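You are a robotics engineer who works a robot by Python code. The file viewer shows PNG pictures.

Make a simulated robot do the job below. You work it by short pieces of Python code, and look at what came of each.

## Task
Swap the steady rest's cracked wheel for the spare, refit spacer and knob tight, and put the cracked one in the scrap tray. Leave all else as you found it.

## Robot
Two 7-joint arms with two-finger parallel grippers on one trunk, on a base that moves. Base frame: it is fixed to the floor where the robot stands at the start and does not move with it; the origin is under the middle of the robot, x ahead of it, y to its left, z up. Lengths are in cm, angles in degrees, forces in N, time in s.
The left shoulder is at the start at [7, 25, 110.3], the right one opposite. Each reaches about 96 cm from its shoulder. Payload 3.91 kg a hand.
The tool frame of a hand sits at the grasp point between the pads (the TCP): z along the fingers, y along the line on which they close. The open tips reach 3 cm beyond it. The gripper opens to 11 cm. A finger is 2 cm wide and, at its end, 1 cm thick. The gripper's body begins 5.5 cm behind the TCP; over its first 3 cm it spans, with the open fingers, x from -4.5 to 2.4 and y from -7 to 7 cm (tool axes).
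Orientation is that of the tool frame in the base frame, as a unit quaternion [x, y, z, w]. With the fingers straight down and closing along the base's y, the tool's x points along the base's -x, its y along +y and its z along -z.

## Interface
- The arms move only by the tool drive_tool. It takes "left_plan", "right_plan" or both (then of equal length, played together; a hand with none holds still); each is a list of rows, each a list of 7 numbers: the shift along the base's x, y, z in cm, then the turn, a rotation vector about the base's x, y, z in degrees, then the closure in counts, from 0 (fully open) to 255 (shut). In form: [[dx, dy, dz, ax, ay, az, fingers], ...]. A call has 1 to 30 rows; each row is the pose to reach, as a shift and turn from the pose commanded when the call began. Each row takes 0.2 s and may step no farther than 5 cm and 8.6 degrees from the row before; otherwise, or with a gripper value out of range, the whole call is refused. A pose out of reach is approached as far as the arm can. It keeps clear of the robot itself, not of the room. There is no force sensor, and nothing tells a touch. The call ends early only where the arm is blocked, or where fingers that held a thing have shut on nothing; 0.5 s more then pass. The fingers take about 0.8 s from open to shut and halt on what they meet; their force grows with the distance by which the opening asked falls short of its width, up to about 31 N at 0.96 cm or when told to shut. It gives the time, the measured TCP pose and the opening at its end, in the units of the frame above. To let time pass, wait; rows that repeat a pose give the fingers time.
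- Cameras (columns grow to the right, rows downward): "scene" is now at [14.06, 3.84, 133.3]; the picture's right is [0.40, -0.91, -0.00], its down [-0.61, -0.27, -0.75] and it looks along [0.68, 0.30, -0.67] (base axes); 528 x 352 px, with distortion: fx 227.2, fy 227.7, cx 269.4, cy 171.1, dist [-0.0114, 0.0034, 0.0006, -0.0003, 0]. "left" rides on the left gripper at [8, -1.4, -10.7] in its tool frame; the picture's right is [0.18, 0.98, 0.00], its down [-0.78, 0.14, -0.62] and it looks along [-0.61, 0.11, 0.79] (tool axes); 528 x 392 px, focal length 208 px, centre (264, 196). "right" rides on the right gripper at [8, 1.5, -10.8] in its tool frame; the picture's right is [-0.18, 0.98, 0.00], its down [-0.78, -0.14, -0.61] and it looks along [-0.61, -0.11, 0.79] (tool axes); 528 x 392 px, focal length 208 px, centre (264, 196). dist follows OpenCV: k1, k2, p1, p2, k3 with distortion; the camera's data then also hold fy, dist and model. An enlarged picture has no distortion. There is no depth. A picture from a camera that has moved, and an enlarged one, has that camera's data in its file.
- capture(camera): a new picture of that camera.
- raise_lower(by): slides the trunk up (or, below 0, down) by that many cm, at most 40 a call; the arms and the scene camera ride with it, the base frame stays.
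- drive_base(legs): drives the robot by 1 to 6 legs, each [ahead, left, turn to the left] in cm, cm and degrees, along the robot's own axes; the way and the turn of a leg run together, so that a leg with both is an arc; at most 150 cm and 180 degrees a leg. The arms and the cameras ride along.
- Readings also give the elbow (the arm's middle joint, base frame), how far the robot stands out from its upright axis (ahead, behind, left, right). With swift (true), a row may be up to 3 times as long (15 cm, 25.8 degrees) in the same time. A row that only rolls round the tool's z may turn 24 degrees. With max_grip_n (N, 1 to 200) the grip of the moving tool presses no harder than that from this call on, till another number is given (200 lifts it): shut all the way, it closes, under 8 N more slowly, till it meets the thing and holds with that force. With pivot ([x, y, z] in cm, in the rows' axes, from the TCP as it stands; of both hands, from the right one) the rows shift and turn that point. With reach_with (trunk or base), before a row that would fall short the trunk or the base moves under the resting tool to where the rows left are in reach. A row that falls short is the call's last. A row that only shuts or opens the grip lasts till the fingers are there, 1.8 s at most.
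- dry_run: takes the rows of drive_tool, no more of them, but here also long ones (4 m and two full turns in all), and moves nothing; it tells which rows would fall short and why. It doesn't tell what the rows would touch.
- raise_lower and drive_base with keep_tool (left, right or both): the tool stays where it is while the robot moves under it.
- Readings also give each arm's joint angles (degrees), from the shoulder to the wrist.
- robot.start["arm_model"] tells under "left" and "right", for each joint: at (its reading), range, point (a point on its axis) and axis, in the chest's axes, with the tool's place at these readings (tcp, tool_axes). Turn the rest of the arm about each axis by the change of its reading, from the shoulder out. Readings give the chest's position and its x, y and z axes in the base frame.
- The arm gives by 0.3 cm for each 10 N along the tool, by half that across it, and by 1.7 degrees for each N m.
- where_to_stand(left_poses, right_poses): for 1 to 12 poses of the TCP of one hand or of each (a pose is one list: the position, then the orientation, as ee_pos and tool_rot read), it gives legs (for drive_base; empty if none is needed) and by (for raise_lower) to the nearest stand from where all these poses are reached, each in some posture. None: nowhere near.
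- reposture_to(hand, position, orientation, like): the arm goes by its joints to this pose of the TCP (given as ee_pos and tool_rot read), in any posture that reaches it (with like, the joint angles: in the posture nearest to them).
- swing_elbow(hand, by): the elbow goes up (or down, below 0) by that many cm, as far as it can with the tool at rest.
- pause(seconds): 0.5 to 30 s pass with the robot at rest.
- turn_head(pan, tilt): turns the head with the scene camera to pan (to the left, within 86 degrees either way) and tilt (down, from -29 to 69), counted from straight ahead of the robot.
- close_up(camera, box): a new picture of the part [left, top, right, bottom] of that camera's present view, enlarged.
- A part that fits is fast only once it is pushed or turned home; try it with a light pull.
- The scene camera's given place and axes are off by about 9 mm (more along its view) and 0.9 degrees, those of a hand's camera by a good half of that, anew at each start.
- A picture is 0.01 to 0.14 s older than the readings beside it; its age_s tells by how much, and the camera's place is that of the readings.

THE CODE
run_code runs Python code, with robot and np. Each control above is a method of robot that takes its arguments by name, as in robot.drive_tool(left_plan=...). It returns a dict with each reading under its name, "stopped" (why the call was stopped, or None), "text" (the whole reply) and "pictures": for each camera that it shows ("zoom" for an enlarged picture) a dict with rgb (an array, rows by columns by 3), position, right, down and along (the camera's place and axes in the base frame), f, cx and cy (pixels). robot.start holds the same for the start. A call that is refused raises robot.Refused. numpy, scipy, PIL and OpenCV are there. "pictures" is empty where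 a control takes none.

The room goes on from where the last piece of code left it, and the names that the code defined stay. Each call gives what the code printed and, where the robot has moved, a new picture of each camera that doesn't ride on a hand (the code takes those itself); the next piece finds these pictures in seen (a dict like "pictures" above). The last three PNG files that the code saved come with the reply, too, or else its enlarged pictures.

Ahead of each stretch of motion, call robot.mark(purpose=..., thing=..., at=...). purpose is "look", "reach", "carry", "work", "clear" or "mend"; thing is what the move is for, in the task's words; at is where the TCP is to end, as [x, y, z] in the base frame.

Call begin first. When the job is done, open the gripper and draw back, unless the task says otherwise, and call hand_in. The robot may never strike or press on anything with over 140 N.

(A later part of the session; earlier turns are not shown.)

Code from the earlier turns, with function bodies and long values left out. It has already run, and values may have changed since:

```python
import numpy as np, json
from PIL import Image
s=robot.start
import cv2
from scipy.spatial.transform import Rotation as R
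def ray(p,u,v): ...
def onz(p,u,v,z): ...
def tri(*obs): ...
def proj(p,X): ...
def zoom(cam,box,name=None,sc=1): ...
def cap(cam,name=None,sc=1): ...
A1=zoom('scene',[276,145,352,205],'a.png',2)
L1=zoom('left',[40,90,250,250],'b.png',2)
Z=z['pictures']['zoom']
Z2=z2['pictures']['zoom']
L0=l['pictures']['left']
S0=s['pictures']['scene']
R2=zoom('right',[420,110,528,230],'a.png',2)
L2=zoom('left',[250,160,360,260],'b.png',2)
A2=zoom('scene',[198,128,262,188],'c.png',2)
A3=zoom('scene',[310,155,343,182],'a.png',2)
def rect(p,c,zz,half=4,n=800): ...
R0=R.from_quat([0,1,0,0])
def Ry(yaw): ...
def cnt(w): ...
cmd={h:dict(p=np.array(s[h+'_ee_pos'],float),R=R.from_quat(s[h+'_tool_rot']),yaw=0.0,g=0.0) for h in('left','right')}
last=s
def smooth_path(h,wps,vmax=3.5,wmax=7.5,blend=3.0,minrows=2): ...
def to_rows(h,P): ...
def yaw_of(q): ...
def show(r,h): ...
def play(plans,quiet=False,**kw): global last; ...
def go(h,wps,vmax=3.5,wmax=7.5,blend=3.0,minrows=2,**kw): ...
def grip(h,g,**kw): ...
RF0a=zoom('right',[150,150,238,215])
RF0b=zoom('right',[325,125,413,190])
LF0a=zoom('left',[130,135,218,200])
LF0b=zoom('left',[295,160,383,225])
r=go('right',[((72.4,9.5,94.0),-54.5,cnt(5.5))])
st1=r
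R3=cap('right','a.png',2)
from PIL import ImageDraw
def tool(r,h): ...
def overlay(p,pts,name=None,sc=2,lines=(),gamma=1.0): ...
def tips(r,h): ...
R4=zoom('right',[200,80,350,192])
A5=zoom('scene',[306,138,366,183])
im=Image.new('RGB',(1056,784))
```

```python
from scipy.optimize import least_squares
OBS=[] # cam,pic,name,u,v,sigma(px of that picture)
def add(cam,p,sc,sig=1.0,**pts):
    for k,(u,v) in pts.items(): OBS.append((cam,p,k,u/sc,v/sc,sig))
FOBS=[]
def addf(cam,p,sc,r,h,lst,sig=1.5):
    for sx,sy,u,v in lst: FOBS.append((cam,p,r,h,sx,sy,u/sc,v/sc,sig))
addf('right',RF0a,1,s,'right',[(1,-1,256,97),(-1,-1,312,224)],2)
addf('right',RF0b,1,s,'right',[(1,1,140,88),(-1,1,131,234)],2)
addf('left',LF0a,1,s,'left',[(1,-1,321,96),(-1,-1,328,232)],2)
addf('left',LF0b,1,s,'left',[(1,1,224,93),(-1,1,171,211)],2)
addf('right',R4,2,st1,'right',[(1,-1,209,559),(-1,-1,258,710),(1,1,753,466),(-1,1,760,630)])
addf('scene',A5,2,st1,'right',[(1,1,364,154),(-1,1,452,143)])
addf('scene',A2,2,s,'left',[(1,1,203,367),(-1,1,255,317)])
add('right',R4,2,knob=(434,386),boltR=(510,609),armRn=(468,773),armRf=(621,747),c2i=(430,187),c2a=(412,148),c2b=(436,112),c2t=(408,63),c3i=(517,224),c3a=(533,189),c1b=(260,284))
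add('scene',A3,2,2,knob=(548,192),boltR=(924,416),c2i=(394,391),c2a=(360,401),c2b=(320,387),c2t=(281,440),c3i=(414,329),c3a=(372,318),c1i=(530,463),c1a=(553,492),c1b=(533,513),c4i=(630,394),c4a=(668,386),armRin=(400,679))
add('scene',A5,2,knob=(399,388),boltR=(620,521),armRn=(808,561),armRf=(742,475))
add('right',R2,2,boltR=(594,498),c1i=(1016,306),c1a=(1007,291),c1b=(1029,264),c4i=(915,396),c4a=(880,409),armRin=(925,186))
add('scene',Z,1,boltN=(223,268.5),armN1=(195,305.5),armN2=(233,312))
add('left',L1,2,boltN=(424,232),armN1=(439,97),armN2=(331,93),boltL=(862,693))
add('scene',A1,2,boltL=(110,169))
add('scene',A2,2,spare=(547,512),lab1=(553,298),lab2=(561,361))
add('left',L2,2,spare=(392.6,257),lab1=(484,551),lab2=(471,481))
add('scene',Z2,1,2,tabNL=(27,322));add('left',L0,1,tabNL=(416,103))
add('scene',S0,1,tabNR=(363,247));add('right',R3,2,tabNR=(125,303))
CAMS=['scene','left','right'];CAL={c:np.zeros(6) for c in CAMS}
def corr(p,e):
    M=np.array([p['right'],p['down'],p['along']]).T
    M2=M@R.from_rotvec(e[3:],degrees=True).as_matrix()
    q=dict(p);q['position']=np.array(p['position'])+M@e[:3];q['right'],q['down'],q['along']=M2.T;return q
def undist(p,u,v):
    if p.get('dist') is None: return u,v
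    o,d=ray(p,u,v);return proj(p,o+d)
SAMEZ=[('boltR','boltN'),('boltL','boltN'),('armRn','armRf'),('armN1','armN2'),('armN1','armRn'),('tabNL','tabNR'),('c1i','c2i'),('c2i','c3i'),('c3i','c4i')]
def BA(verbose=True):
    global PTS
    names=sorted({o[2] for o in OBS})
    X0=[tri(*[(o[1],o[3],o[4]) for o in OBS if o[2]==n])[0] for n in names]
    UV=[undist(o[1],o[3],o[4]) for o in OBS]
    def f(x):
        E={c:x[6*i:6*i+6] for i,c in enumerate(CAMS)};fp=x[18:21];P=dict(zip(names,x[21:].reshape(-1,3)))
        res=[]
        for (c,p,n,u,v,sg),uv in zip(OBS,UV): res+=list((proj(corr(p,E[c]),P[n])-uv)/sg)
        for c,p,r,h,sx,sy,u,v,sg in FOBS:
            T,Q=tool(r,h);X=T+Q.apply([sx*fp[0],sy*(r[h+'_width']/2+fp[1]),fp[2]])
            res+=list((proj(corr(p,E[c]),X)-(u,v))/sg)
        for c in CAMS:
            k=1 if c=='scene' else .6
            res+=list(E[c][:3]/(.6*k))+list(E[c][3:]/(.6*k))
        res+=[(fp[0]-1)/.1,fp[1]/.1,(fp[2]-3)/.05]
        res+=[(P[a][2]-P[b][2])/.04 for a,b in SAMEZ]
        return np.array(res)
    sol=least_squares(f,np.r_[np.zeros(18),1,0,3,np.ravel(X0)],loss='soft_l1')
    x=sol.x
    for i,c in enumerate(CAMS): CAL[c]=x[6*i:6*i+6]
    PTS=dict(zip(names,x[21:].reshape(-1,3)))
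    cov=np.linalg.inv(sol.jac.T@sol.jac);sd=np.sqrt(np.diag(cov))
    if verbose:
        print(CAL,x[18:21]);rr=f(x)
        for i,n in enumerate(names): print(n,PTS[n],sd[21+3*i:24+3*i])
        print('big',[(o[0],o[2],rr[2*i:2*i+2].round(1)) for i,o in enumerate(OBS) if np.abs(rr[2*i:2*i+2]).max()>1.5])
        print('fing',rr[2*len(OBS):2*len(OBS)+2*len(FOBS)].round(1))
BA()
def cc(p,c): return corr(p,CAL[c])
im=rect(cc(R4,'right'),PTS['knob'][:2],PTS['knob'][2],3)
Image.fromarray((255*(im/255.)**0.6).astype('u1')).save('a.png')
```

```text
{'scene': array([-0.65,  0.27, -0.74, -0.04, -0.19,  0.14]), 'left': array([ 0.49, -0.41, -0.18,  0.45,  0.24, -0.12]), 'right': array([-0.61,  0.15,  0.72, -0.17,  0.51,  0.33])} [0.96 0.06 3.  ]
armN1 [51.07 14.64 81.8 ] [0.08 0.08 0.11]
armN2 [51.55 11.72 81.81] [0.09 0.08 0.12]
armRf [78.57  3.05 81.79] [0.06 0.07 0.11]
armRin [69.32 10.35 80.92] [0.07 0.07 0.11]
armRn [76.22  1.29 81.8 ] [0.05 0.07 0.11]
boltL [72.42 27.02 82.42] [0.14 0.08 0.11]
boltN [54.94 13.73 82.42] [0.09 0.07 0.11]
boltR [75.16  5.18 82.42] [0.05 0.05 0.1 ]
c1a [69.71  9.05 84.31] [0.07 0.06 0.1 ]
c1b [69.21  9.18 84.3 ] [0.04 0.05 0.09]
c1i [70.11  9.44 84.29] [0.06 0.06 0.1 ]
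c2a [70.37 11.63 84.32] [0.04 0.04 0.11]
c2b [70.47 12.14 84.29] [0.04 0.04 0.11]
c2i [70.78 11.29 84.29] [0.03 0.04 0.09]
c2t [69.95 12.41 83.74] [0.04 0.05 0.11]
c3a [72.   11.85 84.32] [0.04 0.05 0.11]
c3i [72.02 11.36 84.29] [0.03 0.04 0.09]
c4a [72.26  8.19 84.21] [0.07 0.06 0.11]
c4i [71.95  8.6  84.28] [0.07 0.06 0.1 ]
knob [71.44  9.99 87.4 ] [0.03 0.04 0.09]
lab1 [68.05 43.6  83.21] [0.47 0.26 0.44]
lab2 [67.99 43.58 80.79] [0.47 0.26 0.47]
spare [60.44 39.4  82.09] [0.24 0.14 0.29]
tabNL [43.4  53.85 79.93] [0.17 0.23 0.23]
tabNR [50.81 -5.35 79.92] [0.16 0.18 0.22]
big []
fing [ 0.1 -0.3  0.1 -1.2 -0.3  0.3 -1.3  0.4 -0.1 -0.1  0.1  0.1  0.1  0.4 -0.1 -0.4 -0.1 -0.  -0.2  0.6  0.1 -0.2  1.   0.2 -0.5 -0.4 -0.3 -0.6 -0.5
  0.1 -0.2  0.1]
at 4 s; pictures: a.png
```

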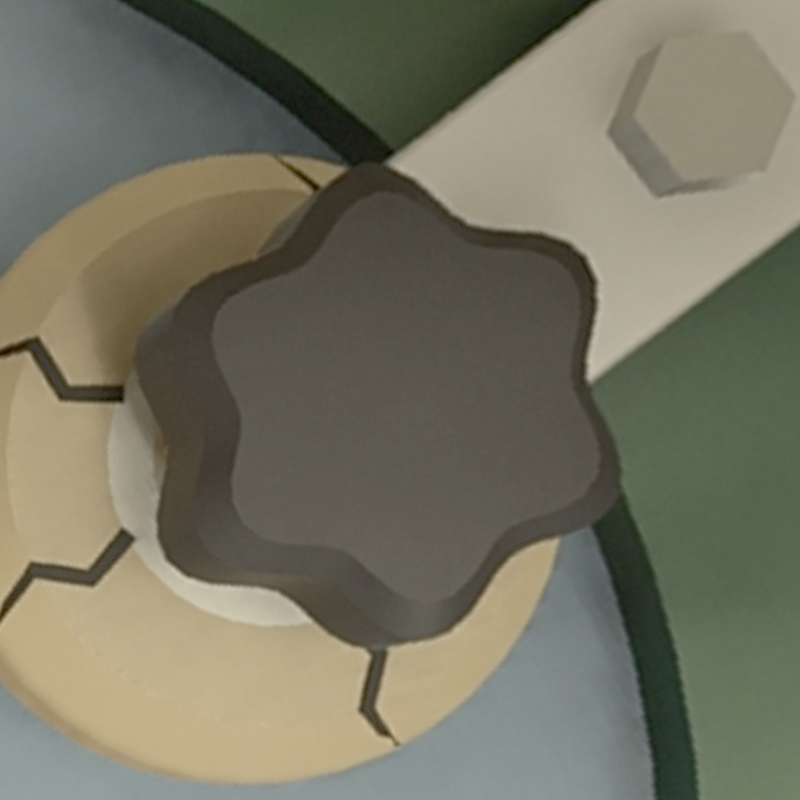

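```python
K=np.array([71.5,9.94])
robot.mark(purpose='reach',thing='knob of the cracked wheel',at=[71.5,9.94,88.6])
r=go('right',[((*K,91.5),-54.8,cnt(5.0)),((*K,88.6),-54.8,cnt(4.6))],vmax=2.0,blend=1.5)
st2=r
R5=zoom('right',[200,100,350,212])
def circ(c,z,rad,n=60): return [np.array([c[0]+rad*np.cos(a),c[1]+rad*np.sin(a),z]) for a in np.linspace(0,2*np.pi,n)]
overlay(cc(R5,'right'),tips(st2,'right')+[np.r_[st2['right_ee_pos'][:2],87.4]],'a.png',gamma=.7)
im=rect(cc(R5,'right'),st2['right_ee_pos'][:2],87.4,3)
Image.fromarray((255*(im/255.)**0.6).astype('u1')).save('b.png')
A6=zoom('scene',[300,142,360,187])
overlay(cc(A6,'scene'),tips(st2,'right'),'c.png',gamma=.8)
```

```text
right t 5.4 stopped None pos [71.38, 9.99, 88.57] cmd [71.5   9.94 88.6 ] yaw -54.9 cmdyaw -54.8 tilt [0.21 0.15] w 4.51 j [82.8, -7.6, -78.0, 44.6, 75.6, -93.5, 105.8]
at 5 s; pictures: scene, a.png, b.png, c.png
```

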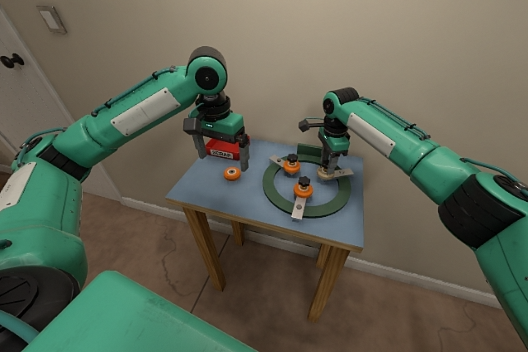

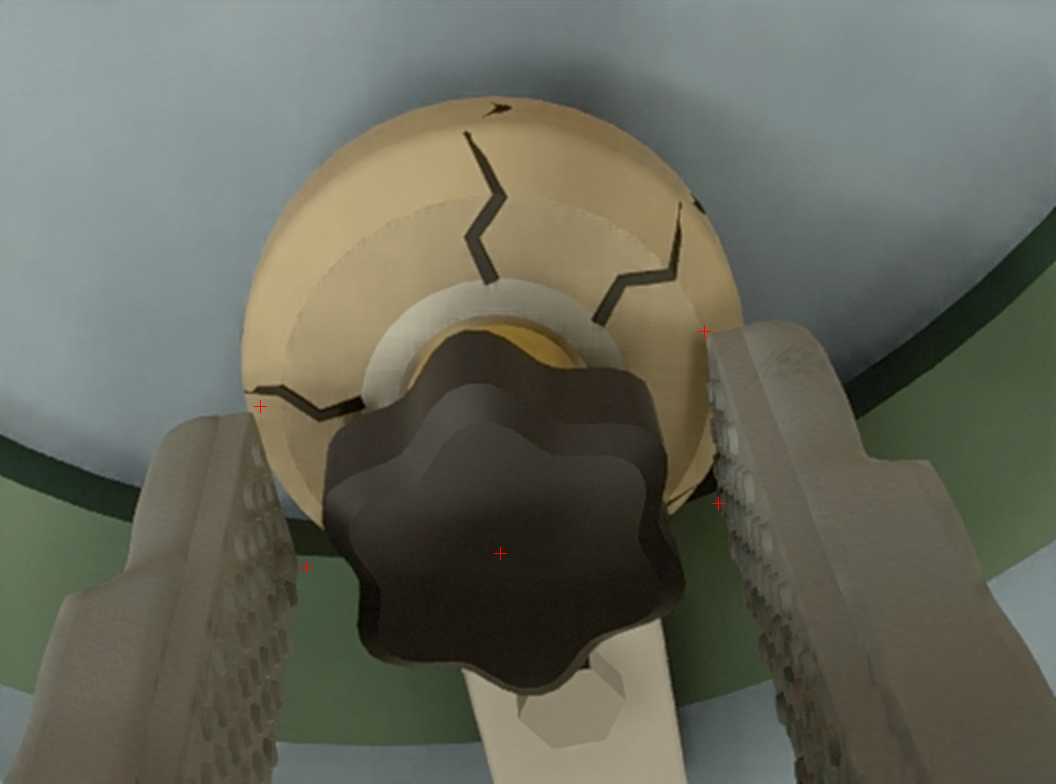

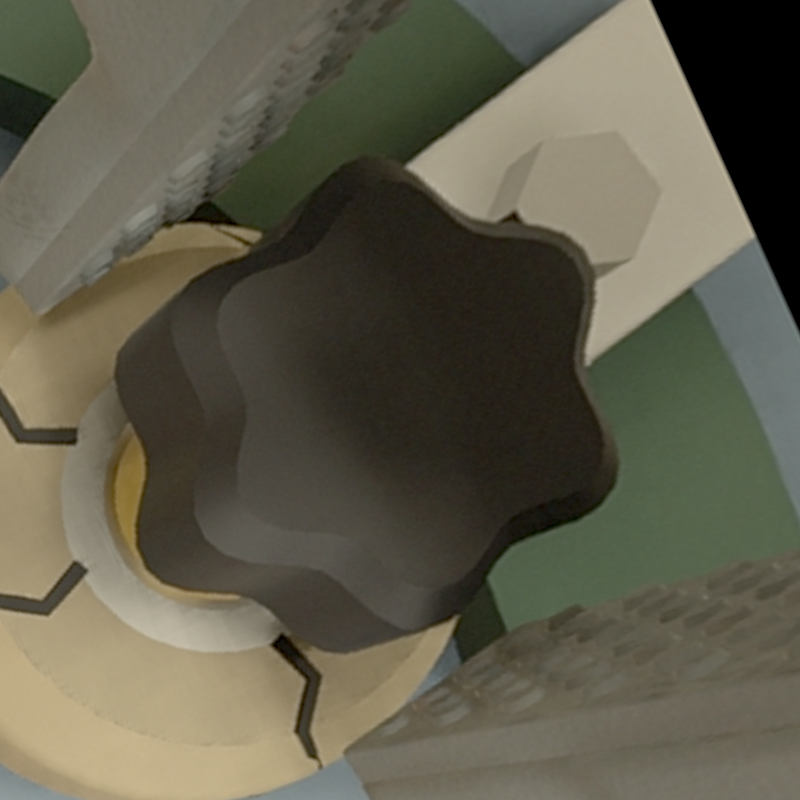

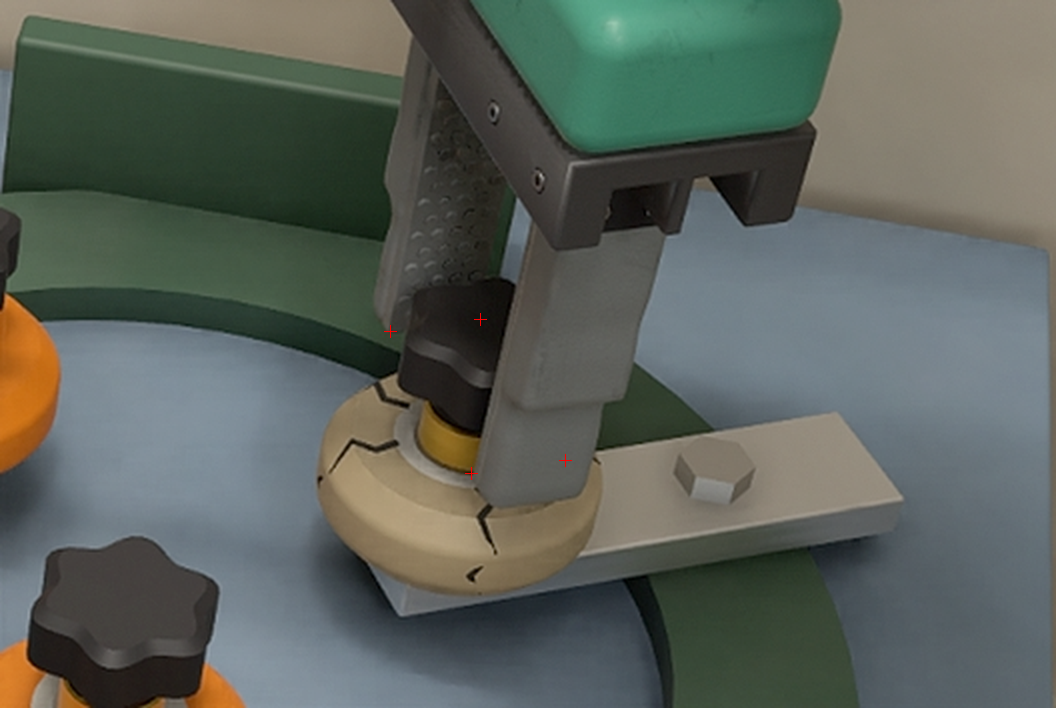

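```python
robot.mark(purpose='work',thing='knob (unscrew)',at=[71.5,9.94,88.7])
K=np.array([71.53,9.92])
r=play({'right':[np.r_[K,88.6,-54.8,255]]})
G0=zoom('right',[200,100,350,212]);stG0=r
def turn_rows(h,dyaw,dz,step=20,g=None):
    c=cmd[h];T=abs(dyaw)/step;n=1
    while True:
        w=np.array([min(1,(k+1)/2.0,(n-k)/2.0) for k in range(n)])
        if w.sum()>=T: break
        n+=1
    f=np.cumsum(w)/w.sum()
    return [np.r_[c['p']+[0,0,dz*x],c['yaw']+dyaw*x,c['g'] if g is None else g] for x in f]
r=play({'right':turn_rows('right',45,0.02,step=8)})
R6=zoom('right',[200,100,350,212],'a.png',2)
A7=zoom('scene',[256,130,366,225])
overlay(cc(A7,'scene'),[PTS[k] for k in('boltR','boltN','boltL','armRn','armRf','armN1')],'b.png')
```

```text
right t 6.0 stopped None pos [71.41, 9.98, 88.62] cmd [71.53  9.92 88.6 ] yaw -54.9 cmdyaw -54.8 tilt [0.21 0.15] w 3.38 j [82.8, -7.5, -77.9, 44.7, 75.6, -93.5, 105.8]
right t 7.7 stopped None pos [71.38, 9.92, 88.57] cmd [71.53  9.92 88.62] yaw -9.9 cmdyaw -9.8 tilt [-0.13 -0.22] w 3.38 j [83.8, -7.6, -80.0, 44.2, 77.8, -93.0, 60.9]
at 8 s; pictures: scene, a.png, b.png
```

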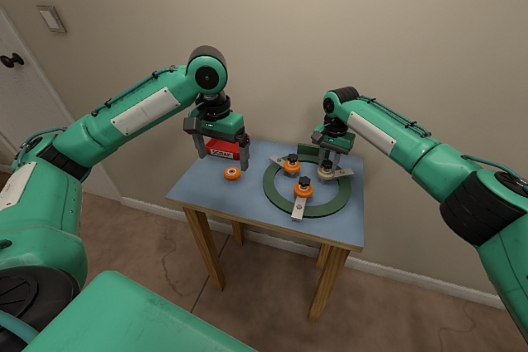

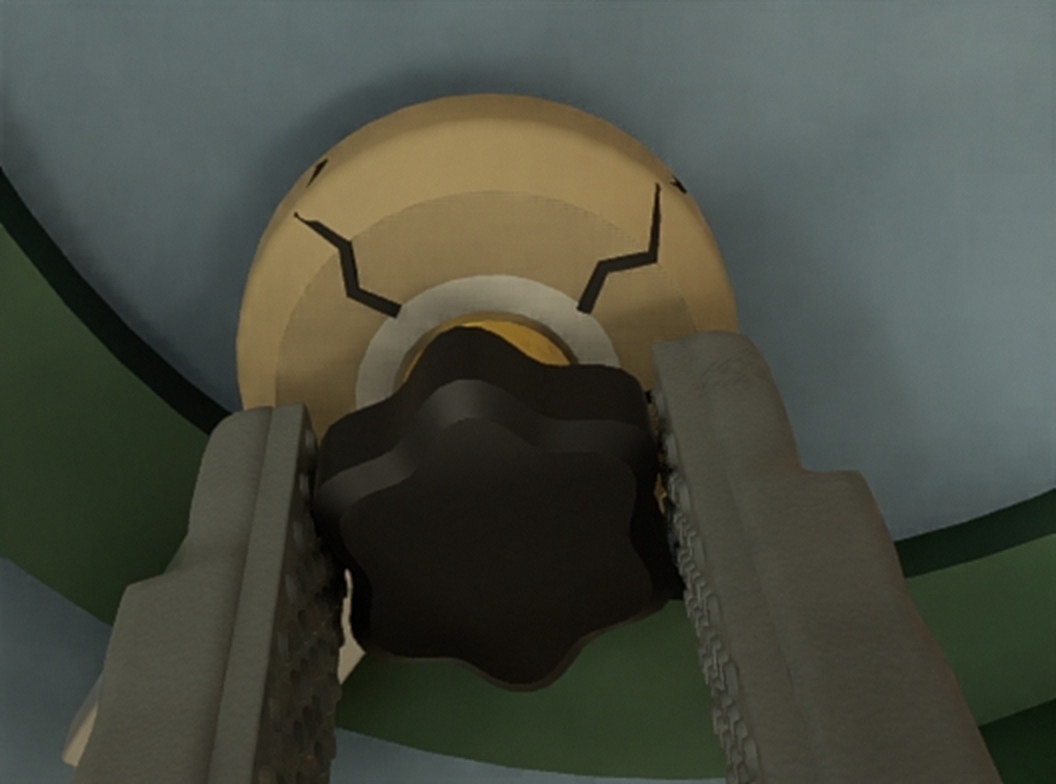

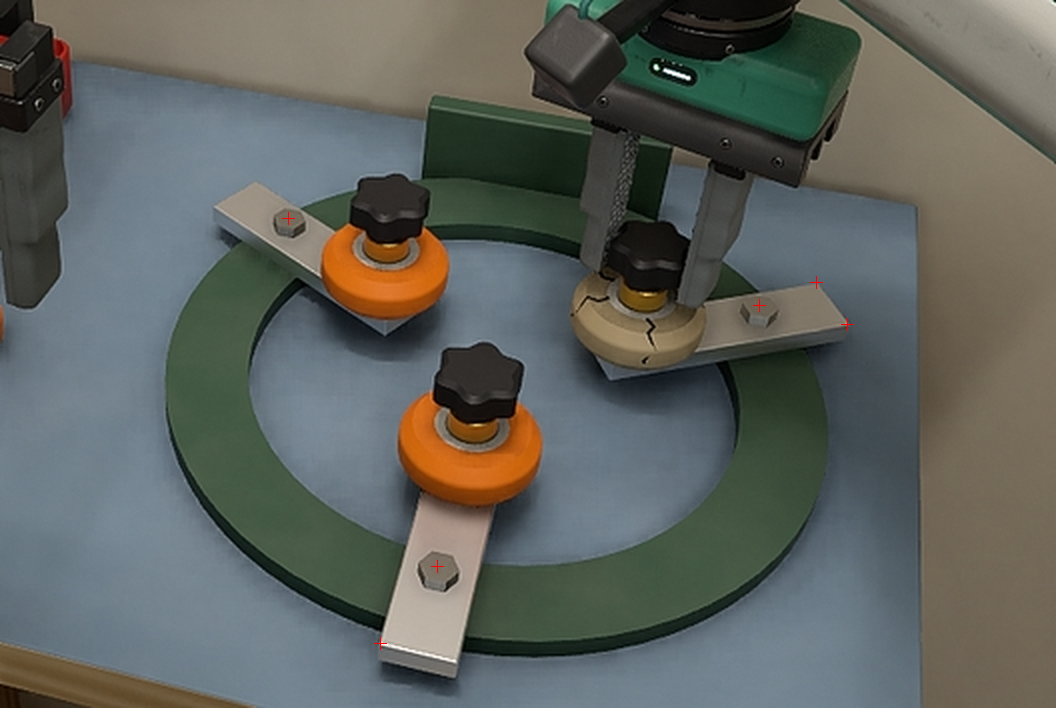

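```python
r=play({'right':turn_rows('right',195,0.12,step=22)})
st3=r
R7=zoom('right',[200,100,350,212],'a.png',2)
A8=zoom('scene',[300,145,352,184],'b.png',2)
print(r['text'])
```

```text
right t 10.0 stopped None pos [71.5, 9.96, 88.69] cmd [71.53  9.92 88.74] yaw -174.7 cmdyaw 185.2 tilt [0.11 0.01] w 3.38 j [85.8, -7.4, -85.1, 44.2, 82.9, -90.7, -133.9]
t: 10.0
left_ee_pos: [48.24, 32.55, 100.49]
left_tool_rot: [0.0, 1.0, -0.001, -0.002]
left_width: 11.01
left_joint angles: [68.7, 59.9, -48.3, 119.3, 91.8, -115.1, 55.9]
left_elbow: [27.46, 58.98, 103.99]
right_ee_pos: [71.5, 9.96, 88.69]
right_tool_rot: [0.999, 0.046, 0.001, 0.0]
right_width: 3.38
right_joint angles: [85.8, -7.4, -85.1, 44.2, 82.9, -90.7, -133.9]
right_elbow: [46.35, -17.81, 107.82]
right joints allow a turn about the tool's z of: [310.0, -30.0]
trunk travel left (down, up): [-53.8, 40.2]
robot x, y, heading: [0.09, 0.07, 0.1]
stands out: [82.3, 29.0, 67.6, 31.4]
chest position: [0.48, 0.21, 110.49]
chest axes: [[1.0, 0.0, -0.0048], [0.0, 1.0, -0.0021], [0.0048, 0.0021, 1.0]]
head pan, tilt: [23.8, 41.6]
at 10 s; pictures: scene, a.png, b.png
```

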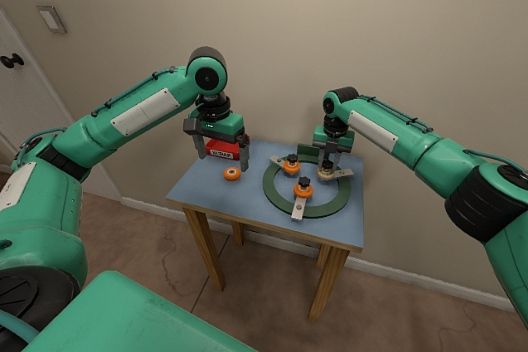

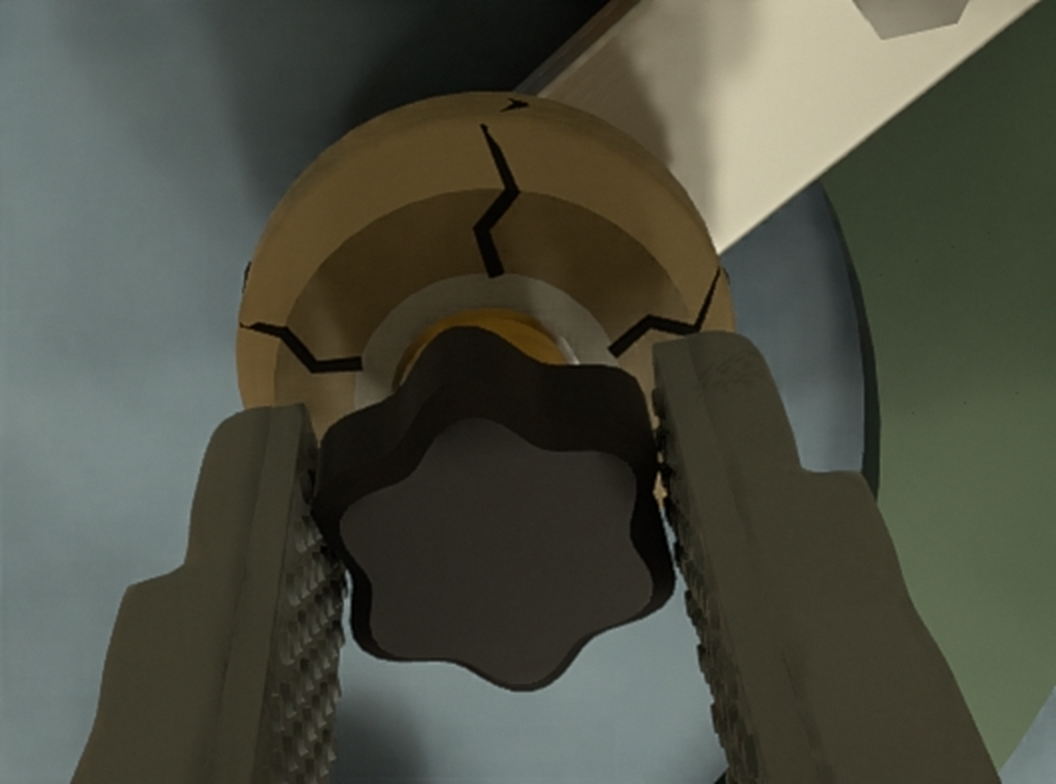

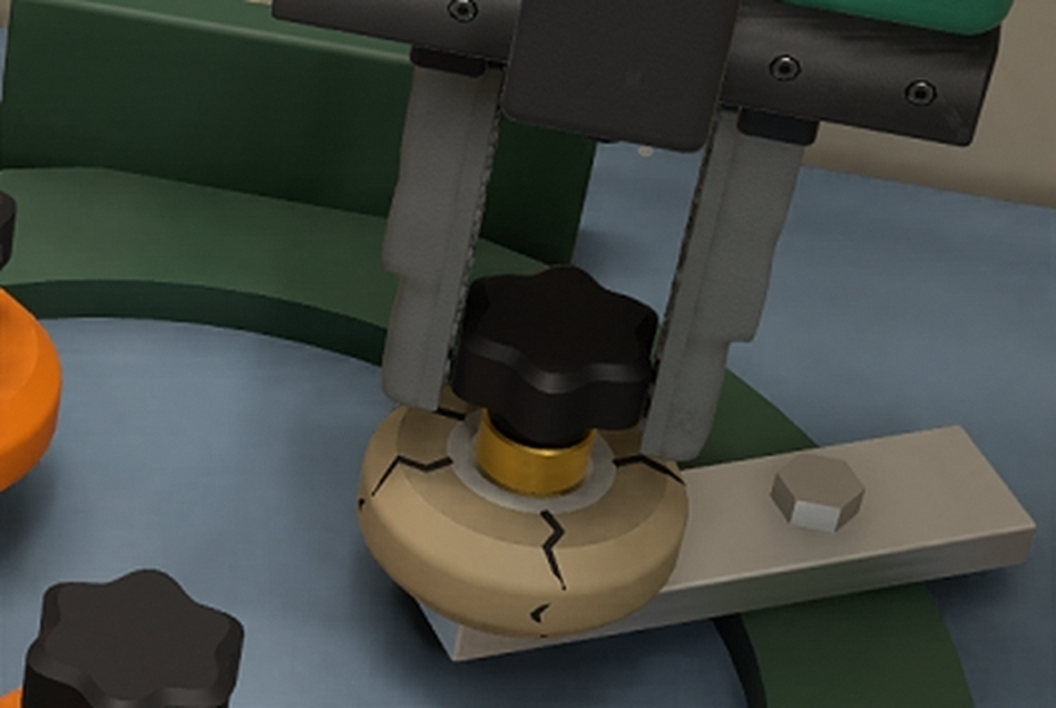

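```python
total=240;PITCH=0.125
def unscrew_stroke():
    global total
    zk=88.6+PITCH*total/360
    c=cmd['right']
    rows=[np.r_[K,zk,c['yaw'],cnt(5.0)]]
    save=dict(c);c.update(p=np.r_[K,zk],g=cnt(5.0))
    rows+=turn_rows('right',-114.8-c['yaw'],0,step=23.5)
    c.update(save)
    r0=play({'right':rows})
    if r0['stopped']: return r0
    r1=grip('right',255)
    p1=zoom('right',[200,100,350,212])
    r2=play({'right':turn_rows('right',300,PITCH*300/360+0.22,step=22)})
    total+=300
    print('total',total,'rise',r2['right_ee_pos'][2]-r1['right_ee_pos'][2])
    return r2,p1
r,p1=unscrew_stroke()
R8=zoom('right',[200,100,350,212],'a.png',2)
A9=zoom('scene',[300,145,352,184],'b.png',2)
```

```text
right t 13.6 stopped None pos [71.43, 9.81, 88.66] cmd [71.53  9.92 88.68] yaw -114.9 cmdyaw -114.8 tilt [-0.19 -0.12] w 4.98 j [82.5, -7.9, -76.6, 44.0, 74.4, -94.5, 165.4]
right t 14.2 stopped None pos [71.41, 9.91, 88.78] cmd [71.53  9.92 88.68] yaw -114.9 cmdyaw -114.8 tilt [-0.1  -0.06] w 3.4 j [82.5, -7.8, -76.5, 44.3, 74.4, -94.4, 165.5]
right t 17.6 stopped None pos [71.39, 9.93, 88.87] cmd [71.53  9.92 89.01] yaw -174.7 cmdyaw 185.2 tilt [-0.12  0.11] w 3.4 j [86.2, -7.1, -85.3, 44.7, 83.7, -90.7, -133.8]
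total 540 rise 0.09000000000000341
at 18 s; pictures: scene, a.png, b.png
```

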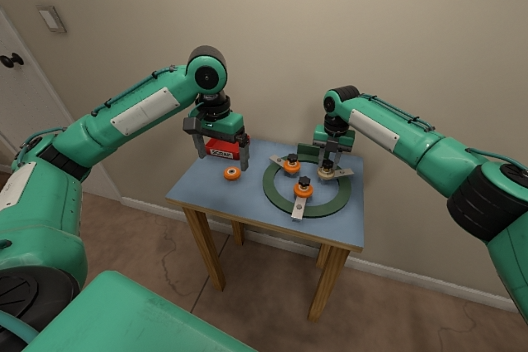

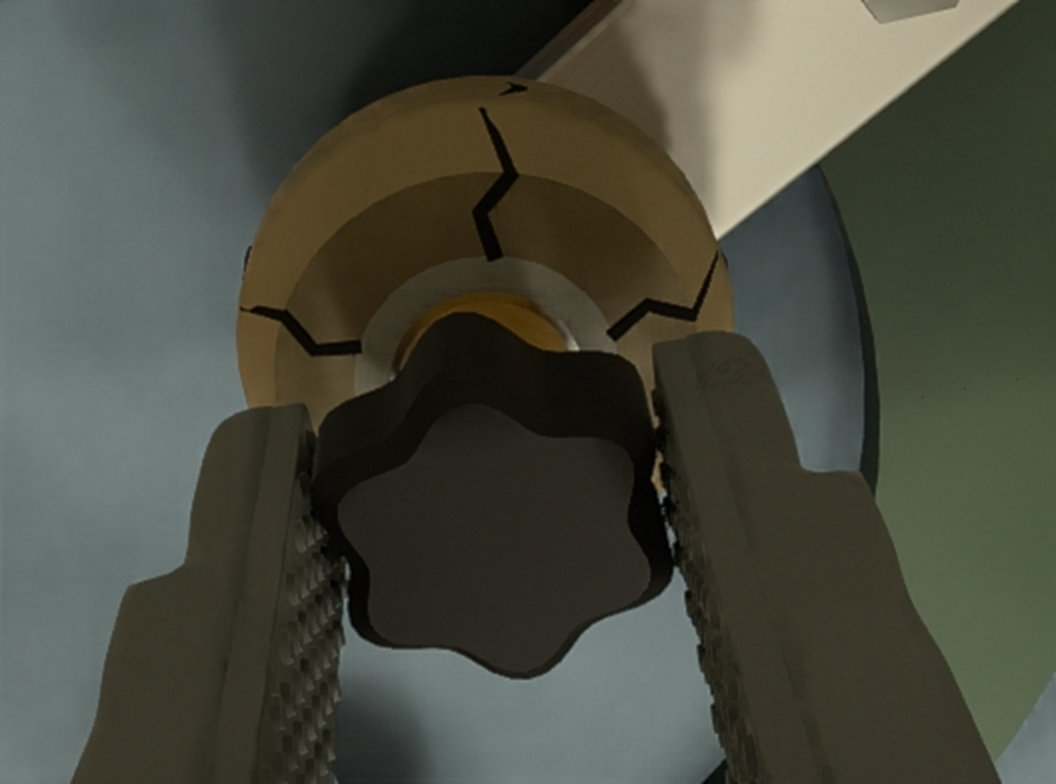

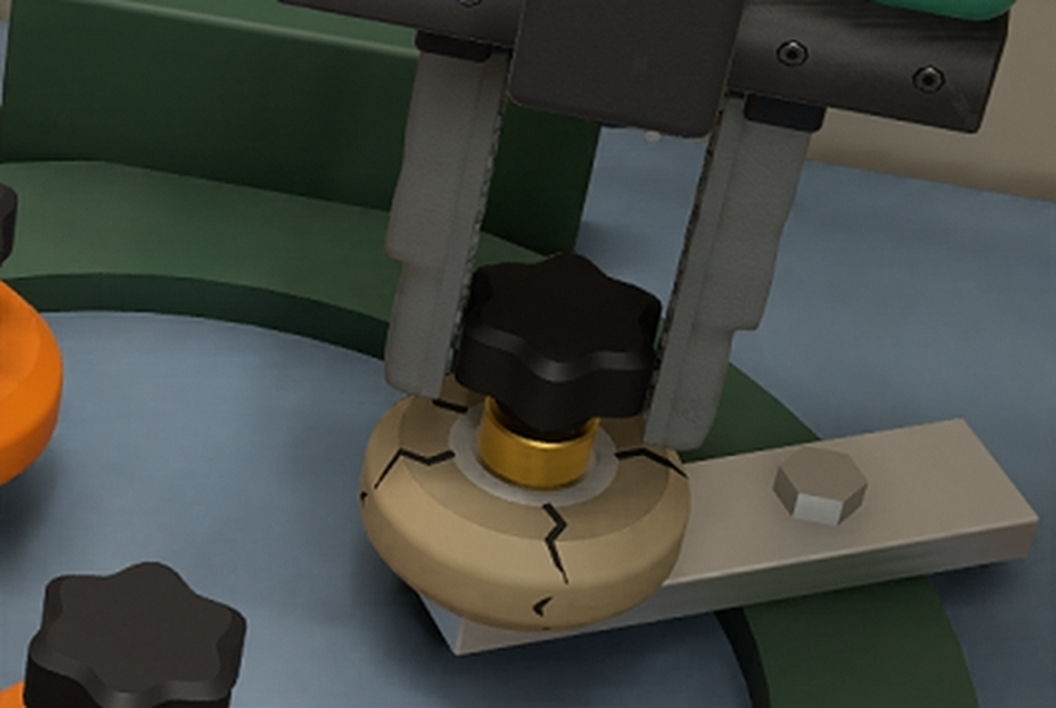

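```python
def unscrew_stroke(bias=0.32):
    global total
    zk=88.6+PITCH*total/360
    c=cmd['right']
    Kb=K+[0.02,0.08]
    rows=[np.r_[Kb,zk,c['yaw'],cnt(5.0)]]
    save=dict(c);c.update(p=np.r_[Kb,zk],g=cnt(5.0))
    rows+=turn_rows('right',-114.8-c['yaw'],0,step=23.5)
    c.update(save)
    r0=play({'right':rows})
    if r0['stopped']: return r0
    r1=grip('right',255)
    p1=zoom('right',[200,100,350,212])
    r2=play({'right':turn_rows('right',300,PITCH*300/360+bias,step=22)})
    total+=300
    print('total',total,'rise',r2['right_ee_pos'][2]-r1['right_ee_pos'][2])
    return r2,p1
r,p1=unscrew_stroke()
R9=zoom('right',[200,100,350,212],'a.png',2)
A10=zoom('scene',[300,145,352,184],'b.png',2)
```

```text
right t 20.9 stopped None pos [71.56, 9.92, 88.94] cmd [71.55 10.   88.79] yaw -115.2 cmdyaw -114.8 tilt [-0.13 -0.22] w 4.98 j [82.6, -8.1, -76.3, 43.9, 74.1, -94.7, 165.5]
right t 22.1 stopped None pos [71.54, 9.94, 88.93] cmd [71.55 10.   88.79] yaw -114.7 cmdyaw -114.8 tilt [-0.13 -0.22] w 3.37 j [82.6, -8.1, -76.3, 43.9, 74.1, -94.7, 165.0]
right t 25.5 stopped None pos [71.44, 9.93, 89.02] cmd [71.55 10.   89.21] yaw -174.7 cmdyaw 185.2 tilt [-0.01  0.11] w 3.37 j [86.8, -7.3, -86.0, 44.4, 84.5, -90.6, -133.7]
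total 840 rise 0.0899999999999892
at 25 s; pictures: scene, a.png, b.png
```

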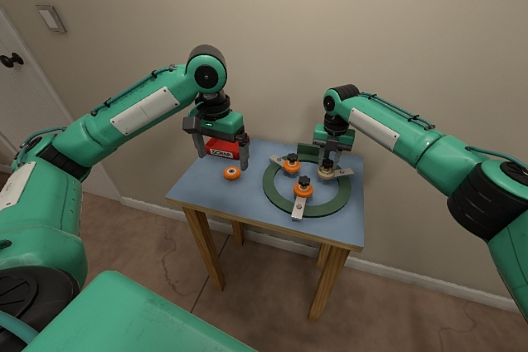

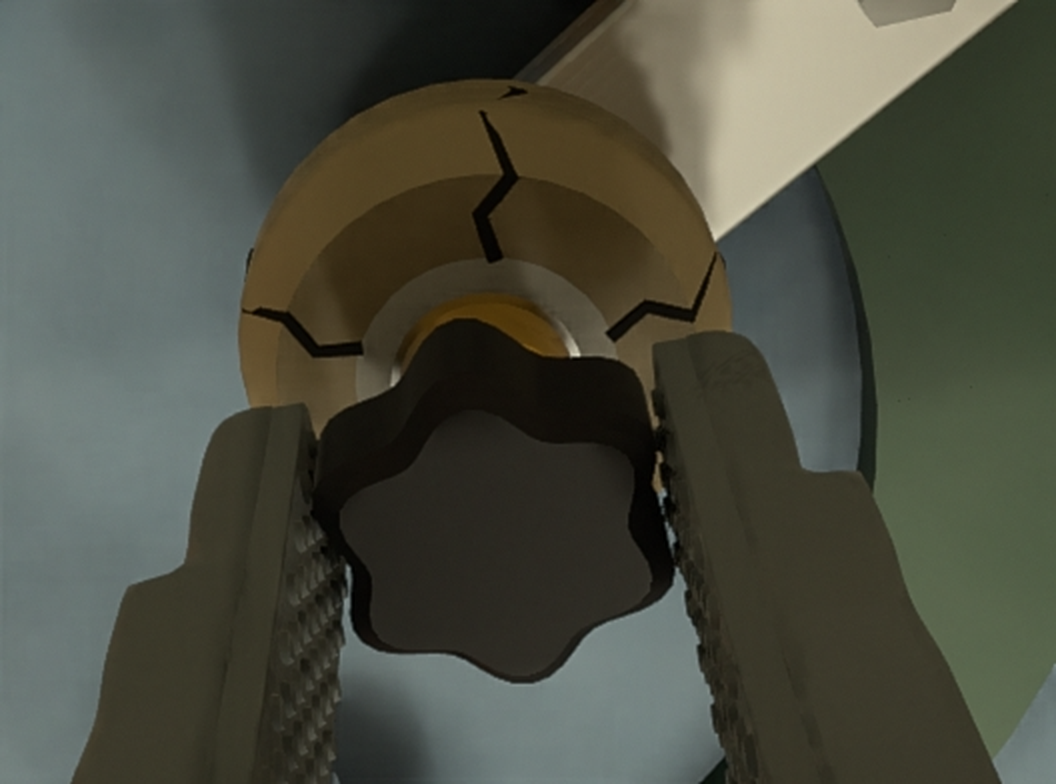

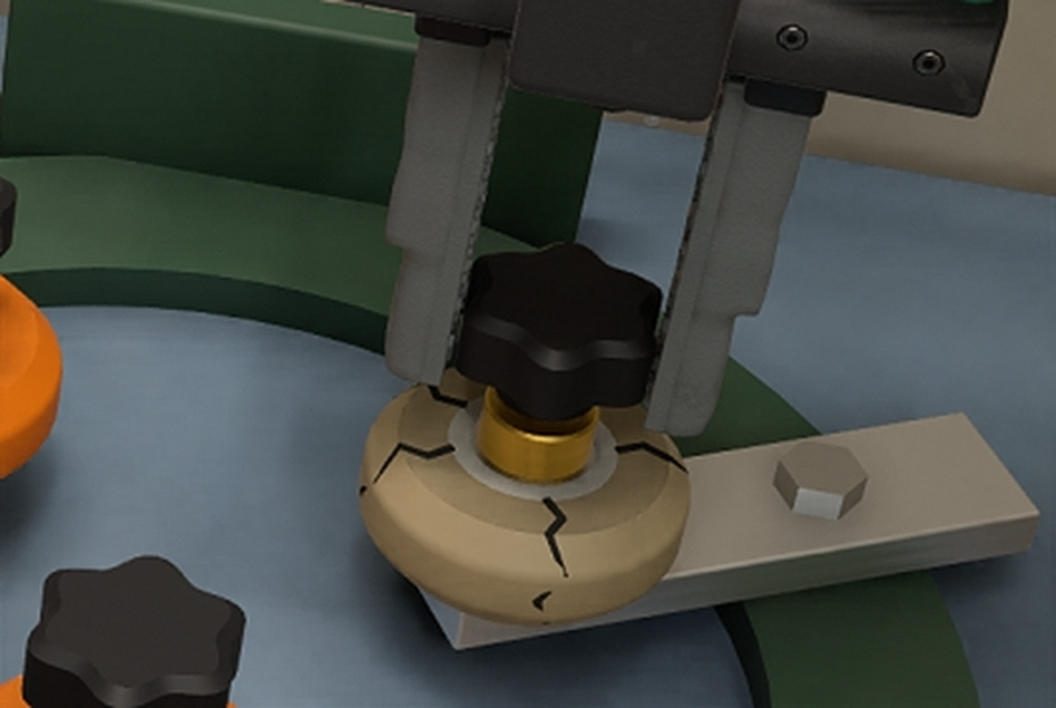

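```python
def shift(pa,pb,box,m=14):
    a=cv2.cvtColor(pa['rgb'],cv2.COLOR_RGB2GRAY).astype('f4');b=cv2.cvtColor(pb['rgb'],cv2.COLOR_RGB2GRAY).astype('f4')
    a=np.log(a+8);b=np.log(b+8)
    k=4;a=cv2.resize(a,None,fx=k,fy=k,interpolation=cv2.INTER_CUBIC);b=cv2.resize(b,None,fx=k,fy=k,interpolation=cv2.INTER_CUBIC)
    x0,y0,x1,y1=[int(v*k/2) for v in box];M=m*k
    X0=max(0,x0-M);Y0=max(0,y0-M)
    res=cv2.matchTemplate(b[Y0:y1+M,X0:x1+M],a[y0:y1,x0:x1],cv2.TM_CCOEFF_NORMED)
    _,mx,_,loc=cv2.minMaxLoc(res);return np.array([loc[0]+X0-x0,loc[1]+Y0-y0])/k
ppc=(proj(cc(A8,'scene'),[71.46,9.93,88])-proj(cc(A8,'scene'),[71.46,9.93,87]))
def gap(p):
    d=shift(A8,p,(500,255,640,410),m=25)-shift(A8,p,(470,505,690,640),m=25)
    return d[1]/ppc[1]
print(ppc,gap(A9),gap(A10))
print(last['chest position'],last['chest axes'],st3['chest position'],st3['chest axes'])
```

```text
[  4.82 -22.04] 0.11341455999295807 0.22682911998591615
[0.57, 0.08, 110.18] [[1.0, 0.0001, -0.0051], [-0.0001, 1.0, -0.0017], [0.0051, 0.0017, 1.0]] [0.48, 0.21, 110.49] [[1.0, 0.0, -0.0048], [0.0, 1.0, -0.0021], [0.0048, 0.0021, 1.0]]
at 25 s; pictures: none, as the robot has not moved
```

```python
gprev=gap(A10)
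for i in range(2):
    r,p1=unscrew_stroke(0.4)
    Rn=zoom('right',[200,100,350,212],'a.png',2)
    An=zoom('scene',[300,145,352,184],'b.png',2)
    gn=gap(An);print('gap',gn,gn-gprev)
    if r['stopped'] or abs(gn-gprev-0.108)>0.05: break
    gprev=gn
```

```text
right t 28.9 stopped None pos [71.58, 9.99, 88.97] cmd [71.55 10.   88.89] yaw -114.9 cmdyaw -114.8 tilt [ 0.22 -0.13] w 4.97 j [82.5, -7.9, -76.1, 44.3, 73.7, -94.6, 165.6]
right t 29.8 stopped None pos [71.56, 10.02, 88.95] cmd [71.55 10.   88.89] yaw -115.1 cmdyaw -114.8 tilt [ 0.03 -0.25] w 3.37 j [82.5, -8.2, -76.1, 43.8, 73.8, -94.8, 165.4]
right t 33.2 stopped None pos [71.51, 9.95, 88.99] cmd [71.55 10.   89.4 ] yaw -174.7 cmdyaw 185.2 tilt [-0.33 -0.36] w 3.37 j [86.6, -7.4, -85.8, 44.2, 84.1, -90.8, -133.8]
total 1140 rise 0.03999999999999204
gap 0.3289022239795784 0.10207310399366226
right t 36.6 stopped None pos [71.42, 10.07, 89.14] cmd [71.55 10.   89.  ] yaw -114.9 cmdyaw -114.8 tilt [-0.03 -0.16] w 4.96 j [83.1, -7.9, -77.0, 44.3, 75.0, -94.6, 165.7]
right t 37.1 stopped None pos [71.48, 10.0, 89.16] cmd [71.55 10.   89.  ] yaw -115.0 cmdyaw -114.8 tilt [-0.04 -0.16] w 3.4 j [83.1, -8.0, -77.0, 44.0, 74.9, -94.7, 165.6]
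right t 40.8 stopped None pos [71.43, 10.0, 89.59] cmd [71.55 10.   89.5 ] yaw -174.5 cmdyaw 185.2 tilt [ 0.01 -0.23] w 3.4 j [86.6, -7.7, -85.2, 43.8, 83.6, -91.2, -134.3]
total 1440 rise 0.4300000000000068
gap 0.7825604639514108 0.45365823997183236
at 41 s; pictures: scene, a.png, b.png
```

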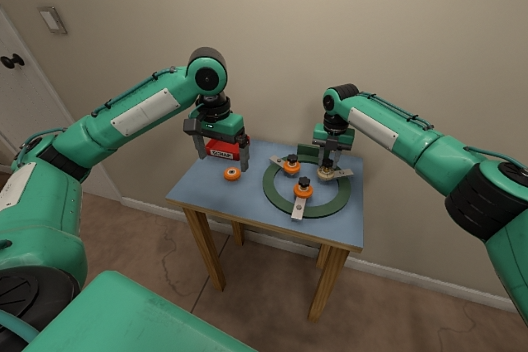

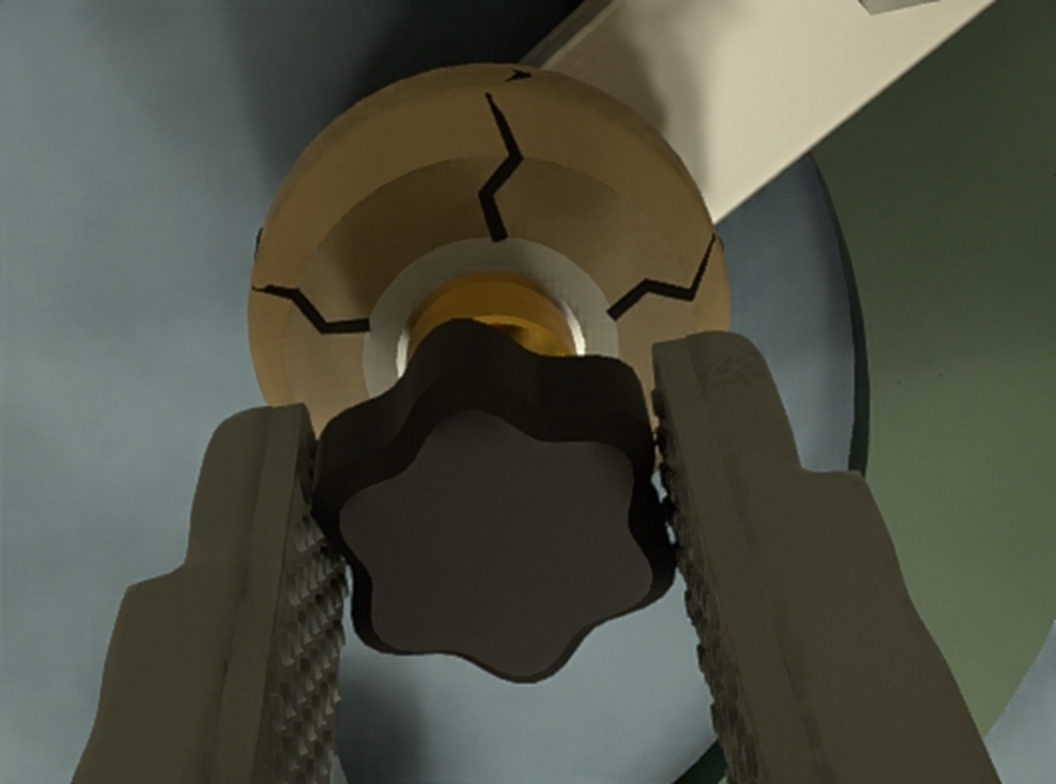

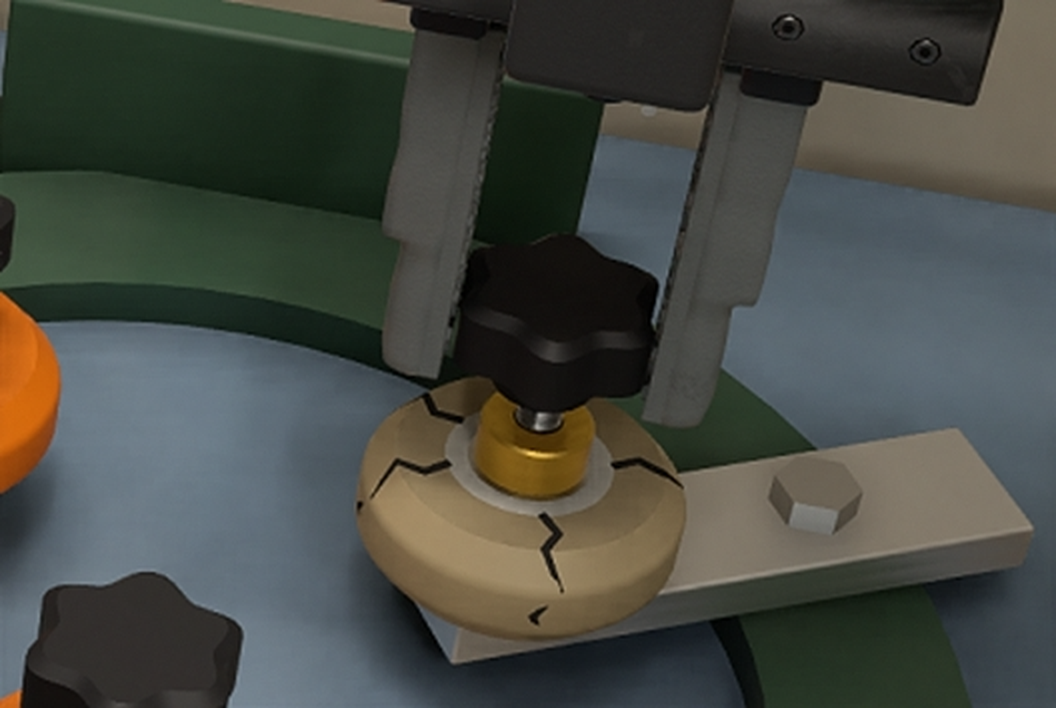

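```python
stFree=last;RFree=Rn;AFree=An
robot.mark(purpose='carry',thing='knob (lift off and hold aside)',at=[68,-16,97])
r=go('right',[((71.55,10.0,94.5),185.2,255)],vmax=2.0)
st4=r
R10=zoom('right',[200,80,350,192],'a.png',2)
A11=zoom('scene',[300,142,356,184],'b.png',2)
c=cmd['left']
print(robot.dry_run(left_plan=[list(np.r_[np.array(p)-c['p'],0,0,y,100]) for p,y in (((71.46,9.93,93),0),((71.46,9.93,85),0),((71.46,9.93,93),0),((55,31,83.2),0),((74,48,93),0),((74,48,83.5),0),((60.4,39.4,83.2),0))])['text'])
```

```text
right t 42.1 stopped None pos [71.39, 9.97, 94.56] cmd [71.55 10.   94.5 ] yaw -174.7 cmdyaw 185.2 tilt [ 0.01 -0.23] w 3.4 j [89.9, -7.6, -82.5, 44.2, 84.4, -95.1, -133.8]
left hand would fall short: row 1, 2, 3, 4 (row 1: the arm would meet the other arm; short by 8.9 cm and 0.0 degrees; another posture of the arm reaches the last pose; with reach_with the robot looks for a place from which the rows are in reach)
at 42 s; pictures: scene, a.png, b.png
```

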